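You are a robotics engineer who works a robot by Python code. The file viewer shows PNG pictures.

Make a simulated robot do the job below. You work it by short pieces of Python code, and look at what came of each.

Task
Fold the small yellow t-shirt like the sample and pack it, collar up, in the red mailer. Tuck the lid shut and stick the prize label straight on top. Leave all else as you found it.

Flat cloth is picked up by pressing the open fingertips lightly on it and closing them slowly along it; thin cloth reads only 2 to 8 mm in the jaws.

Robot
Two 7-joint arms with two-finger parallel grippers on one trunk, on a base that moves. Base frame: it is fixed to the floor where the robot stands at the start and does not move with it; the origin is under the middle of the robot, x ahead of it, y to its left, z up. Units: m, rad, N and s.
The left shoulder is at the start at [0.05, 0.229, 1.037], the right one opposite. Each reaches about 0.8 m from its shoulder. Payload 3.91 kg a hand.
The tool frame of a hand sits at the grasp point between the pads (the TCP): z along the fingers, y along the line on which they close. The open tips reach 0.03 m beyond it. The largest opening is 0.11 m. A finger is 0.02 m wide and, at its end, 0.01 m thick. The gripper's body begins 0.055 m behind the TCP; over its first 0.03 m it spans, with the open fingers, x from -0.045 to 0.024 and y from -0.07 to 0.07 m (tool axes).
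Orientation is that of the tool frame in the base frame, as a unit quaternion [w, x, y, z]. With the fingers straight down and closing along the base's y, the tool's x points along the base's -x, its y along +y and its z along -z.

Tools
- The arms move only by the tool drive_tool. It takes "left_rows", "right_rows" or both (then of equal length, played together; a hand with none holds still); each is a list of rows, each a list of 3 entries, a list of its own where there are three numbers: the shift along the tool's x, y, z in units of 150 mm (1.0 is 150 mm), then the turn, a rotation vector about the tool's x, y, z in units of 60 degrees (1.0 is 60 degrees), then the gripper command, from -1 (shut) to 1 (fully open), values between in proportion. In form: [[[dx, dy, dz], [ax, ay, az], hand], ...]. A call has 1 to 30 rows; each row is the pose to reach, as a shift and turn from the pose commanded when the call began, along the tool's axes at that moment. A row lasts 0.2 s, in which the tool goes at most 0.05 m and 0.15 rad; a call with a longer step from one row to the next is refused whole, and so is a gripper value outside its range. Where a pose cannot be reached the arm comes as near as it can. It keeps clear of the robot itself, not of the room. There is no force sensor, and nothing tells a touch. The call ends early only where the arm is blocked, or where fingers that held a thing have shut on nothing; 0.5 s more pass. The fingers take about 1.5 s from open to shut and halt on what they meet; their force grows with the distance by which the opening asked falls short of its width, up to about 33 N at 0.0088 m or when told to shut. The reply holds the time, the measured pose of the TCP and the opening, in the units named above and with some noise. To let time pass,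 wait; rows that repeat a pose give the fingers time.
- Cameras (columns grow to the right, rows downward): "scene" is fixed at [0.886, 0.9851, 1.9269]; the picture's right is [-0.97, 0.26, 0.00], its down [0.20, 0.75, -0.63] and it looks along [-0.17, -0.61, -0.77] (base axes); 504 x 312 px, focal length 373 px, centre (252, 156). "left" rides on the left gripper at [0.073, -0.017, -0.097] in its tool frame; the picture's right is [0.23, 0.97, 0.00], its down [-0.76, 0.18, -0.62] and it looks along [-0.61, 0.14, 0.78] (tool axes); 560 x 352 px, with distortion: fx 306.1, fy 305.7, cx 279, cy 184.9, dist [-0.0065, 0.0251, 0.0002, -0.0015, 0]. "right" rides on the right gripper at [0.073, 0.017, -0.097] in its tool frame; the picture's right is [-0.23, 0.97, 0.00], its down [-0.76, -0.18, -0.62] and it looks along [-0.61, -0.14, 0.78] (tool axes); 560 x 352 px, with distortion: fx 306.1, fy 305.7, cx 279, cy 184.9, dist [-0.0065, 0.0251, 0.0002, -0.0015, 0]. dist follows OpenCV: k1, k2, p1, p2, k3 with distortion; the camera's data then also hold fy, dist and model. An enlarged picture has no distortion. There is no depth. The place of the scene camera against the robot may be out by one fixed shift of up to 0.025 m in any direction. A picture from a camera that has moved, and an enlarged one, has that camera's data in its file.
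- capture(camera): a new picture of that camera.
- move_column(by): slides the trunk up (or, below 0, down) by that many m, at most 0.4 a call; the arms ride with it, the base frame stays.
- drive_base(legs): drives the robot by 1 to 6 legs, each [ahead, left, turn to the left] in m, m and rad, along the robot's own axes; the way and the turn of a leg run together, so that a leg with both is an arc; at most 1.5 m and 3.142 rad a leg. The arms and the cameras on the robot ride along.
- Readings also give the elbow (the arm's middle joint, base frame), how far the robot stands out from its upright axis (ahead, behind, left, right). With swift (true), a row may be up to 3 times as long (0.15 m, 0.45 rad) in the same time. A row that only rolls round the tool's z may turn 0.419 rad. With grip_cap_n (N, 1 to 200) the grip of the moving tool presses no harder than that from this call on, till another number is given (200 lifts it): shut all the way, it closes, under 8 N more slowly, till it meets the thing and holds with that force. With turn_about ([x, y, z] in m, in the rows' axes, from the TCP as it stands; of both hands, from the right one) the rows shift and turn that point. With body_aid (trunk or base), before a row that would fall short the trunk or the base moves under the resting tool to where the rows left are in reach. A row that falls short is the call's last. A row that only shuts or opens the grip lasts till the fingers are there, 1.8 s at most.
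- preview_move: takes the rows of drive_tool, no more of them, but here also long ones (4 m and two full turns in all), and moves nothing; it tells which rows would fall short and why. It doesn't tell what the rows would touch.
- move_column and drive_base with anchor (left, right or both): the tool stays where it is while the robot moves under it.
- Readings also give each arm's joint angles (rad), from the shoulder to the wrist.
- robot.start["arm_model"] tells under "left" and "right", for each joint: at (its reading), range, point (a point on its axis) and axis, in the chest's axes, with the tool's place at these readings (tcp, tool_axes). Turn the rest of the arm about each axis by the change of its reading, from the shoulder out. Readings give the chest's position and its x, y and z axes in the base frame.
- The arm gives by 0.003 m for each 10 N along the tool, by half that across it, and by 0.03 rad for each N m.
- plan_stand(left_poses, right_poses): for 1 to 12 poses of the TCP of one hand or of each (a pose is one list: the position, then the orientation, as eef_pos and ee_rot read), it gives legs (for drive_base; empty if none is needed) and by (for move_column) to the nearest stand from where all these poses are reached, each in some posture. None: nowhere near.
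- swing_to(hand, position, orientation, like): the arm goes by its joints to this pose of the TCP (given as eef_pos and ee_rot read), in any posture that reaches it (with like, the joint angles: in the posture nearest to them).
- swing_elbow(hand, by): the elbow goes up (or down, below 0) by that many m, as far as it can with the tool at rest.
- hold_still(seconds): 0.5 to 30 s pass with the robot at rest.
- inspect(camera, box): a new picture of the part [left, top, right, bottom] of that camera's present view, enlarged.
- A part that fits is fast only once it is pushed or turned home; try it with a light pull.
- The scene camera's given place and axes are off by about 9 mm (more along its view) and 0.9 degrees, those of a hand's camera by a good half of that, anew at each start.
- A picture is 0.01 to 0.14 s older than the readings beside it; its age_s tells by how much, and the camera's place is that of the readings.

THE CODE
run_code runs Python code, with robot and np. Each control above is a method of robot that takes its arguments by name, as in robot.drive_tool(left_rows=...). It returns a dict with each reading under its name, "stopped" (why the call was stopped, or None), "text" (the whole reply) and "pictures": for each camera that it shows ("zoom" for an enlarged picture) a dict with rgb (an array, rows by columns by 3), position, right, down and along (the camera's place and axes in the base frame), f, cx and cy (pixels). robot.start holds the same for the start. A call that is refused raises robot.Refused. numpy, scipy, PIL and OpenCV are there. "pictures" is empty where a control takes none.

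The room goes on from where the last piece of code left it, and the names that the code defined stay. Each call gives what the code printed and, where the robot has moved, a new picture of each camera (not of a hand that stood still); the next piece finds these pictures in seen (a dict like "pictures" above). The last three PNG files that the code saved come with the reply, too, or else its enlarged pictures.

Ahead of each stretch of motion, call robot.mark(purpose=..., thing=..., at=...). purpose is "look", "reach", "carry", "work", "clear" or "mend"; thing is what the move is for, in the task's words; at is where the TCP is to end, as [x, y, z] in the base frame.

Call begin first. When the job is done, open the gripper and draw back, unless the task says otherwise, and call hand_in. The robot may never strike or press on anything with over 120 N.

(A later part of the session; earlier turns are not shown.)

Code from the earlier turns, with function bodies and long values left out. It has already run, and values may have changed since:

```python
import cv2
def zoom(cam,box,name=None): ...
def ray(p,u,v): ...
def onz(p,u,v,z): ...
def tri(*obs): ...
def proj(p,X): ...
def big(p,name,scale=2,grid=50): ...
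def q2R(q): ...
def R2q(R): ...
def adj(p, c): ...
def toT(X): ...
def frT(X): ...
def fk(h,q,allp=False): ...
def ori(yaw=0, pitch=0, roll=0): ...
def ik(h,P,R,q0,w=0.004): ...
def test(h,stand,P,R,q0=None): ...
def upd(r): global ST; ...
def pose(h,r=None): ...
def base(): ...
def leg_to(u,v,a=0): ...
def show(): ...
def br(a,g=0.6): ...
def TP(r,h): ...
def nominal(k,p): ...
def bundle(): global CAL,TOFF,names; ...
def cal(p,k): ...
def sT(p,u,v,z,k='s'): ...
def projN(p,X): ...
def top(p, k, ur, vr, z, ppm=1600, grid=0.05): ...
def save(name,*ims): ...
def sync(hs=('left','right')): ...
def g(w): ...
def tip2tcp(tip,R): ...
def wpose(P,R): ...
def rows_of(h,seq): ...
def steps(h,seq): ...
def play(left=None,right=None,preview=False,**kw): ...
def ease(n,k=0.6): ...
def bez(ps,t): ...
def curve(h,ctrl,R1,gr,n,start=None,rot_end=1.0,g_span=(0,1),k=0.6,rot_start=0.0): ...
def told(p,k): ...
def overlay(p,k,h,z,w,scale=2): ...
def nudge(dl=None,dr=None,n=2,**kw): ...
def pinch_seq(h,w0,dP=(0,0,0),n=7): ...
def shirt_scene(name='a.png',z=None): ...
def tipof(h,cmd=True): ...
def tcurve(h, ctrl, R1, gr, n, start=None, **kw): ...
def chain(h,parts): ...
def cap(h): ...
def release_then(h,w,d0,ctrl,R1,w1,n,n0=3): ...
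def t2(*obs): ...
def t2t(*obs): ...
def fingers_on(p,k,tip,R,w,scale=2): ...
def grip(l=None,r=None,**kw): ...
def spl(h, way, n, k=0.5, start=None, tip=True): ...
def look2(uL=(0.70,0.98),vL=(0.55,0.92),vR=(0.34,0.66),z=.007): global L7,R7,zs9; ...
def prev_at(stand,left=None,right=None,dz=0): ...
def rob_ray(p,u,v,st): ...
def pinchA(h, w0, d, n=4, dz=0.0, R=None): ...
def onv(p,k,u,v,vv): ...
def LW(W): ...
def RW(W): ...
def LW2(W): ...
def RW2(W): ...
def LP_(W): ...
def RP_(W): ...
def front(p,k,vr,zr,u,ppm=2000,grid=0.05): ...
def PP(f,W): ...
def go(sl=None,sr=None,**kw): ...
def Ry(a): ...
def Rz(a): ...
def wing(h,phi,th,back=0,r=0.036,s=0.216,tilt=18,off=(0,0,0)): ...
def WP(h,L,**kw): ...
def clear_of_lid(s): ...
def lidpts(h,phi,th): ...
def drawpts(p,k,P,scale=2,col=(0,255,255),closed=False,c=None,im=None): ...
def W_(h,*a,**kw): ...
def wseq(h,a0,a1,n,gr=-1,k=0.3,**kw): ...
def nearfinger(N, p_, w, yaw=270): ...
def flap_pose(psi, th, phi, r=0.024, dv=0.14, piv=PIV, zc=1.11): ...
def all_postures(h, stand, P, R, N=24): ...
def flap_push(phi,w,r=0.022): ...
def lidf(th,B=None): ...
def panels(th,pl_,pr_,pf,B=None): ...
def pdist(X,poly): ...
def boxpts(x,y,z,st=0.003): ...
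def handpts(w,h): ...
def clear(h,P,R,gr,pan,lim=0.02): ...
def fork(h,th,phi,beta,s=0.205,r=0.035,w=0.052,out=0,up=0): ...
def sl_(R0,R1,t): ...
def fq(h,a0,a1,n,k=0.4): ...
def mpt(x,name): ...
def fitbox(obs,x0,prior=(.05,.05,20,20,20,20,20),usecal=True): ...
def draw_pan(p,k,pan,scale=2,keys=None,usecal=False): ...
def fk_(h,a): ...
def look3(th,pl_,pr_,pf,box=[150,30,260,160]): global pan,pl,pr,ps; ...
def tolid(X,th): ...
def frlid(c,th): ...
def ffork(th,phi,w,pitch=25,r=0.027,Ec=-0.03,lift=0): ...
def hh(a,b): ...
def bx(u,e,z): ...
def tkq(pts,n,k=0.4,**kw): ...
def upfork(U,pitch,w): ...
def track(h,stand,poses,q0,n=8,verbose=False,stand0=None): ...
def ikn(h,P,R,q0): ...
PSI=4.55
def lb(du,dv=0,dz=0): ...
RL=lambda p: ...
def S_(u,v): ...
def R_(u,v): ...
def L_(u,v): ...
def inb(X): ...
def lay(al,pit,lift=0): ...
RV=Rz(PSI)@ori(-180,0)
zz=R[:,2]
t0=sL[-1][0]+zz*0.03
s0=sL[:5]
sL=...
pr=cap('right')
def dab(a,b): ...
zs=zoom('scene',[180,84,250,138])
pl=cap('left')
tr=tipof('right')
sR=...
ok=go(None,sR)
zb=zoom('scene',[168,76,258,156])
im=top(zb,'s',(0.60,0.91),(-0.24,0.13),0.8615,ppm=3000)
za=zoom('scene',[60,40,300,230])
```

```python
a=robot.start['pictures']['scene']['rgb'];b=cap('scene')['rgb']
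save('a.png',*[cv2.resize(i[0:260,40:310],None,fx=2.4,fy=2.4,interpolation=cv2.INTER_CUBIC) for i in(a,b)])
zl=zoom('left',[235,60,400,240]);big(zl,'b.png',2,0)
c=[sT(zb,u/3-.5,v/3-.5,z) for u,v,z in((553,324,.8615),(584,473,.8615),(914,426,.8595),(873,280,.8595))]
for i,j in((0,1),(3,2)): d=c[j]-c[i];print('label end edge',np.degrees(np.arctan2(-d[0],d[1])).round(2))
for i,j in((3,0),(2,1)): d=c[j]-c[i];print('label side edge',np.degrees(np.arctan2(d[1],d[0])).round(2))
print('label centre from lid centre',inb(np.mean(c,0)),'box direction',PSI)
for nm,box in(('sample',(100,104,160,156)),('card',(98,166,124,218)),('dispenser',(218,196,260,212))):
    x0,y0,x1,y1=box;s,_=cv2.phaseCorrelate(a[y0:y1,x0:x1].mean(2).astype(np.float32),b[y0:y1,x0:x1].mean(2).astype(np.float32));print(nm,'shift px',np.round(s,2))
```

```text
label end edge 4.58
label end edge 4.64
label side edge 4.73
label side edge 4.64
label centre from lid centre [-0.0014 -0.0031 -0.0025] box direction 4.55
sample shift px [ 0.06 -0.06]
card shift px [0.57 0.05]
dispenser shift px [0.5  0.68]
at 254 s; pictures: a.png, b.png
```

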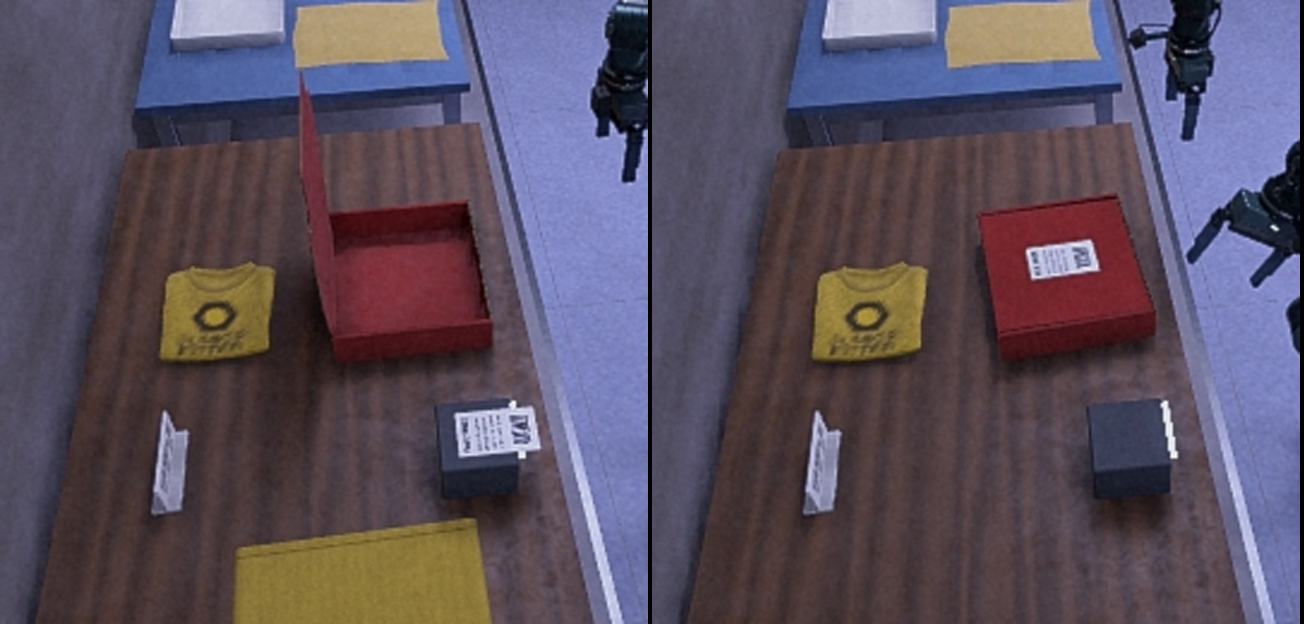

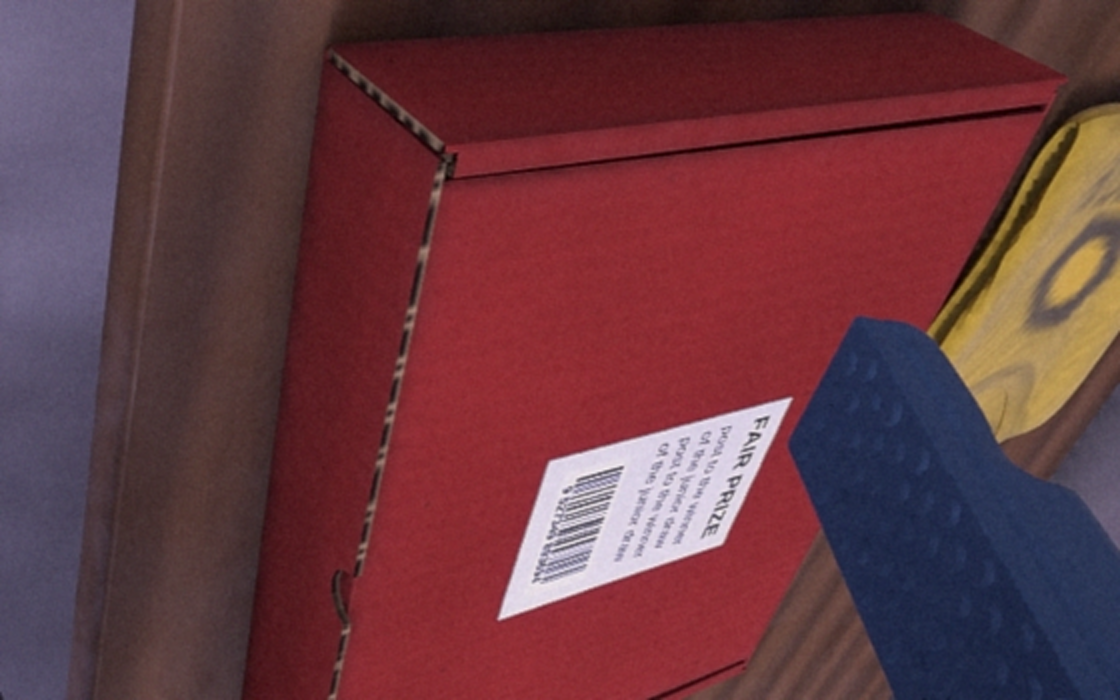

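Request:
hand_in()

```text
Handed in.
```

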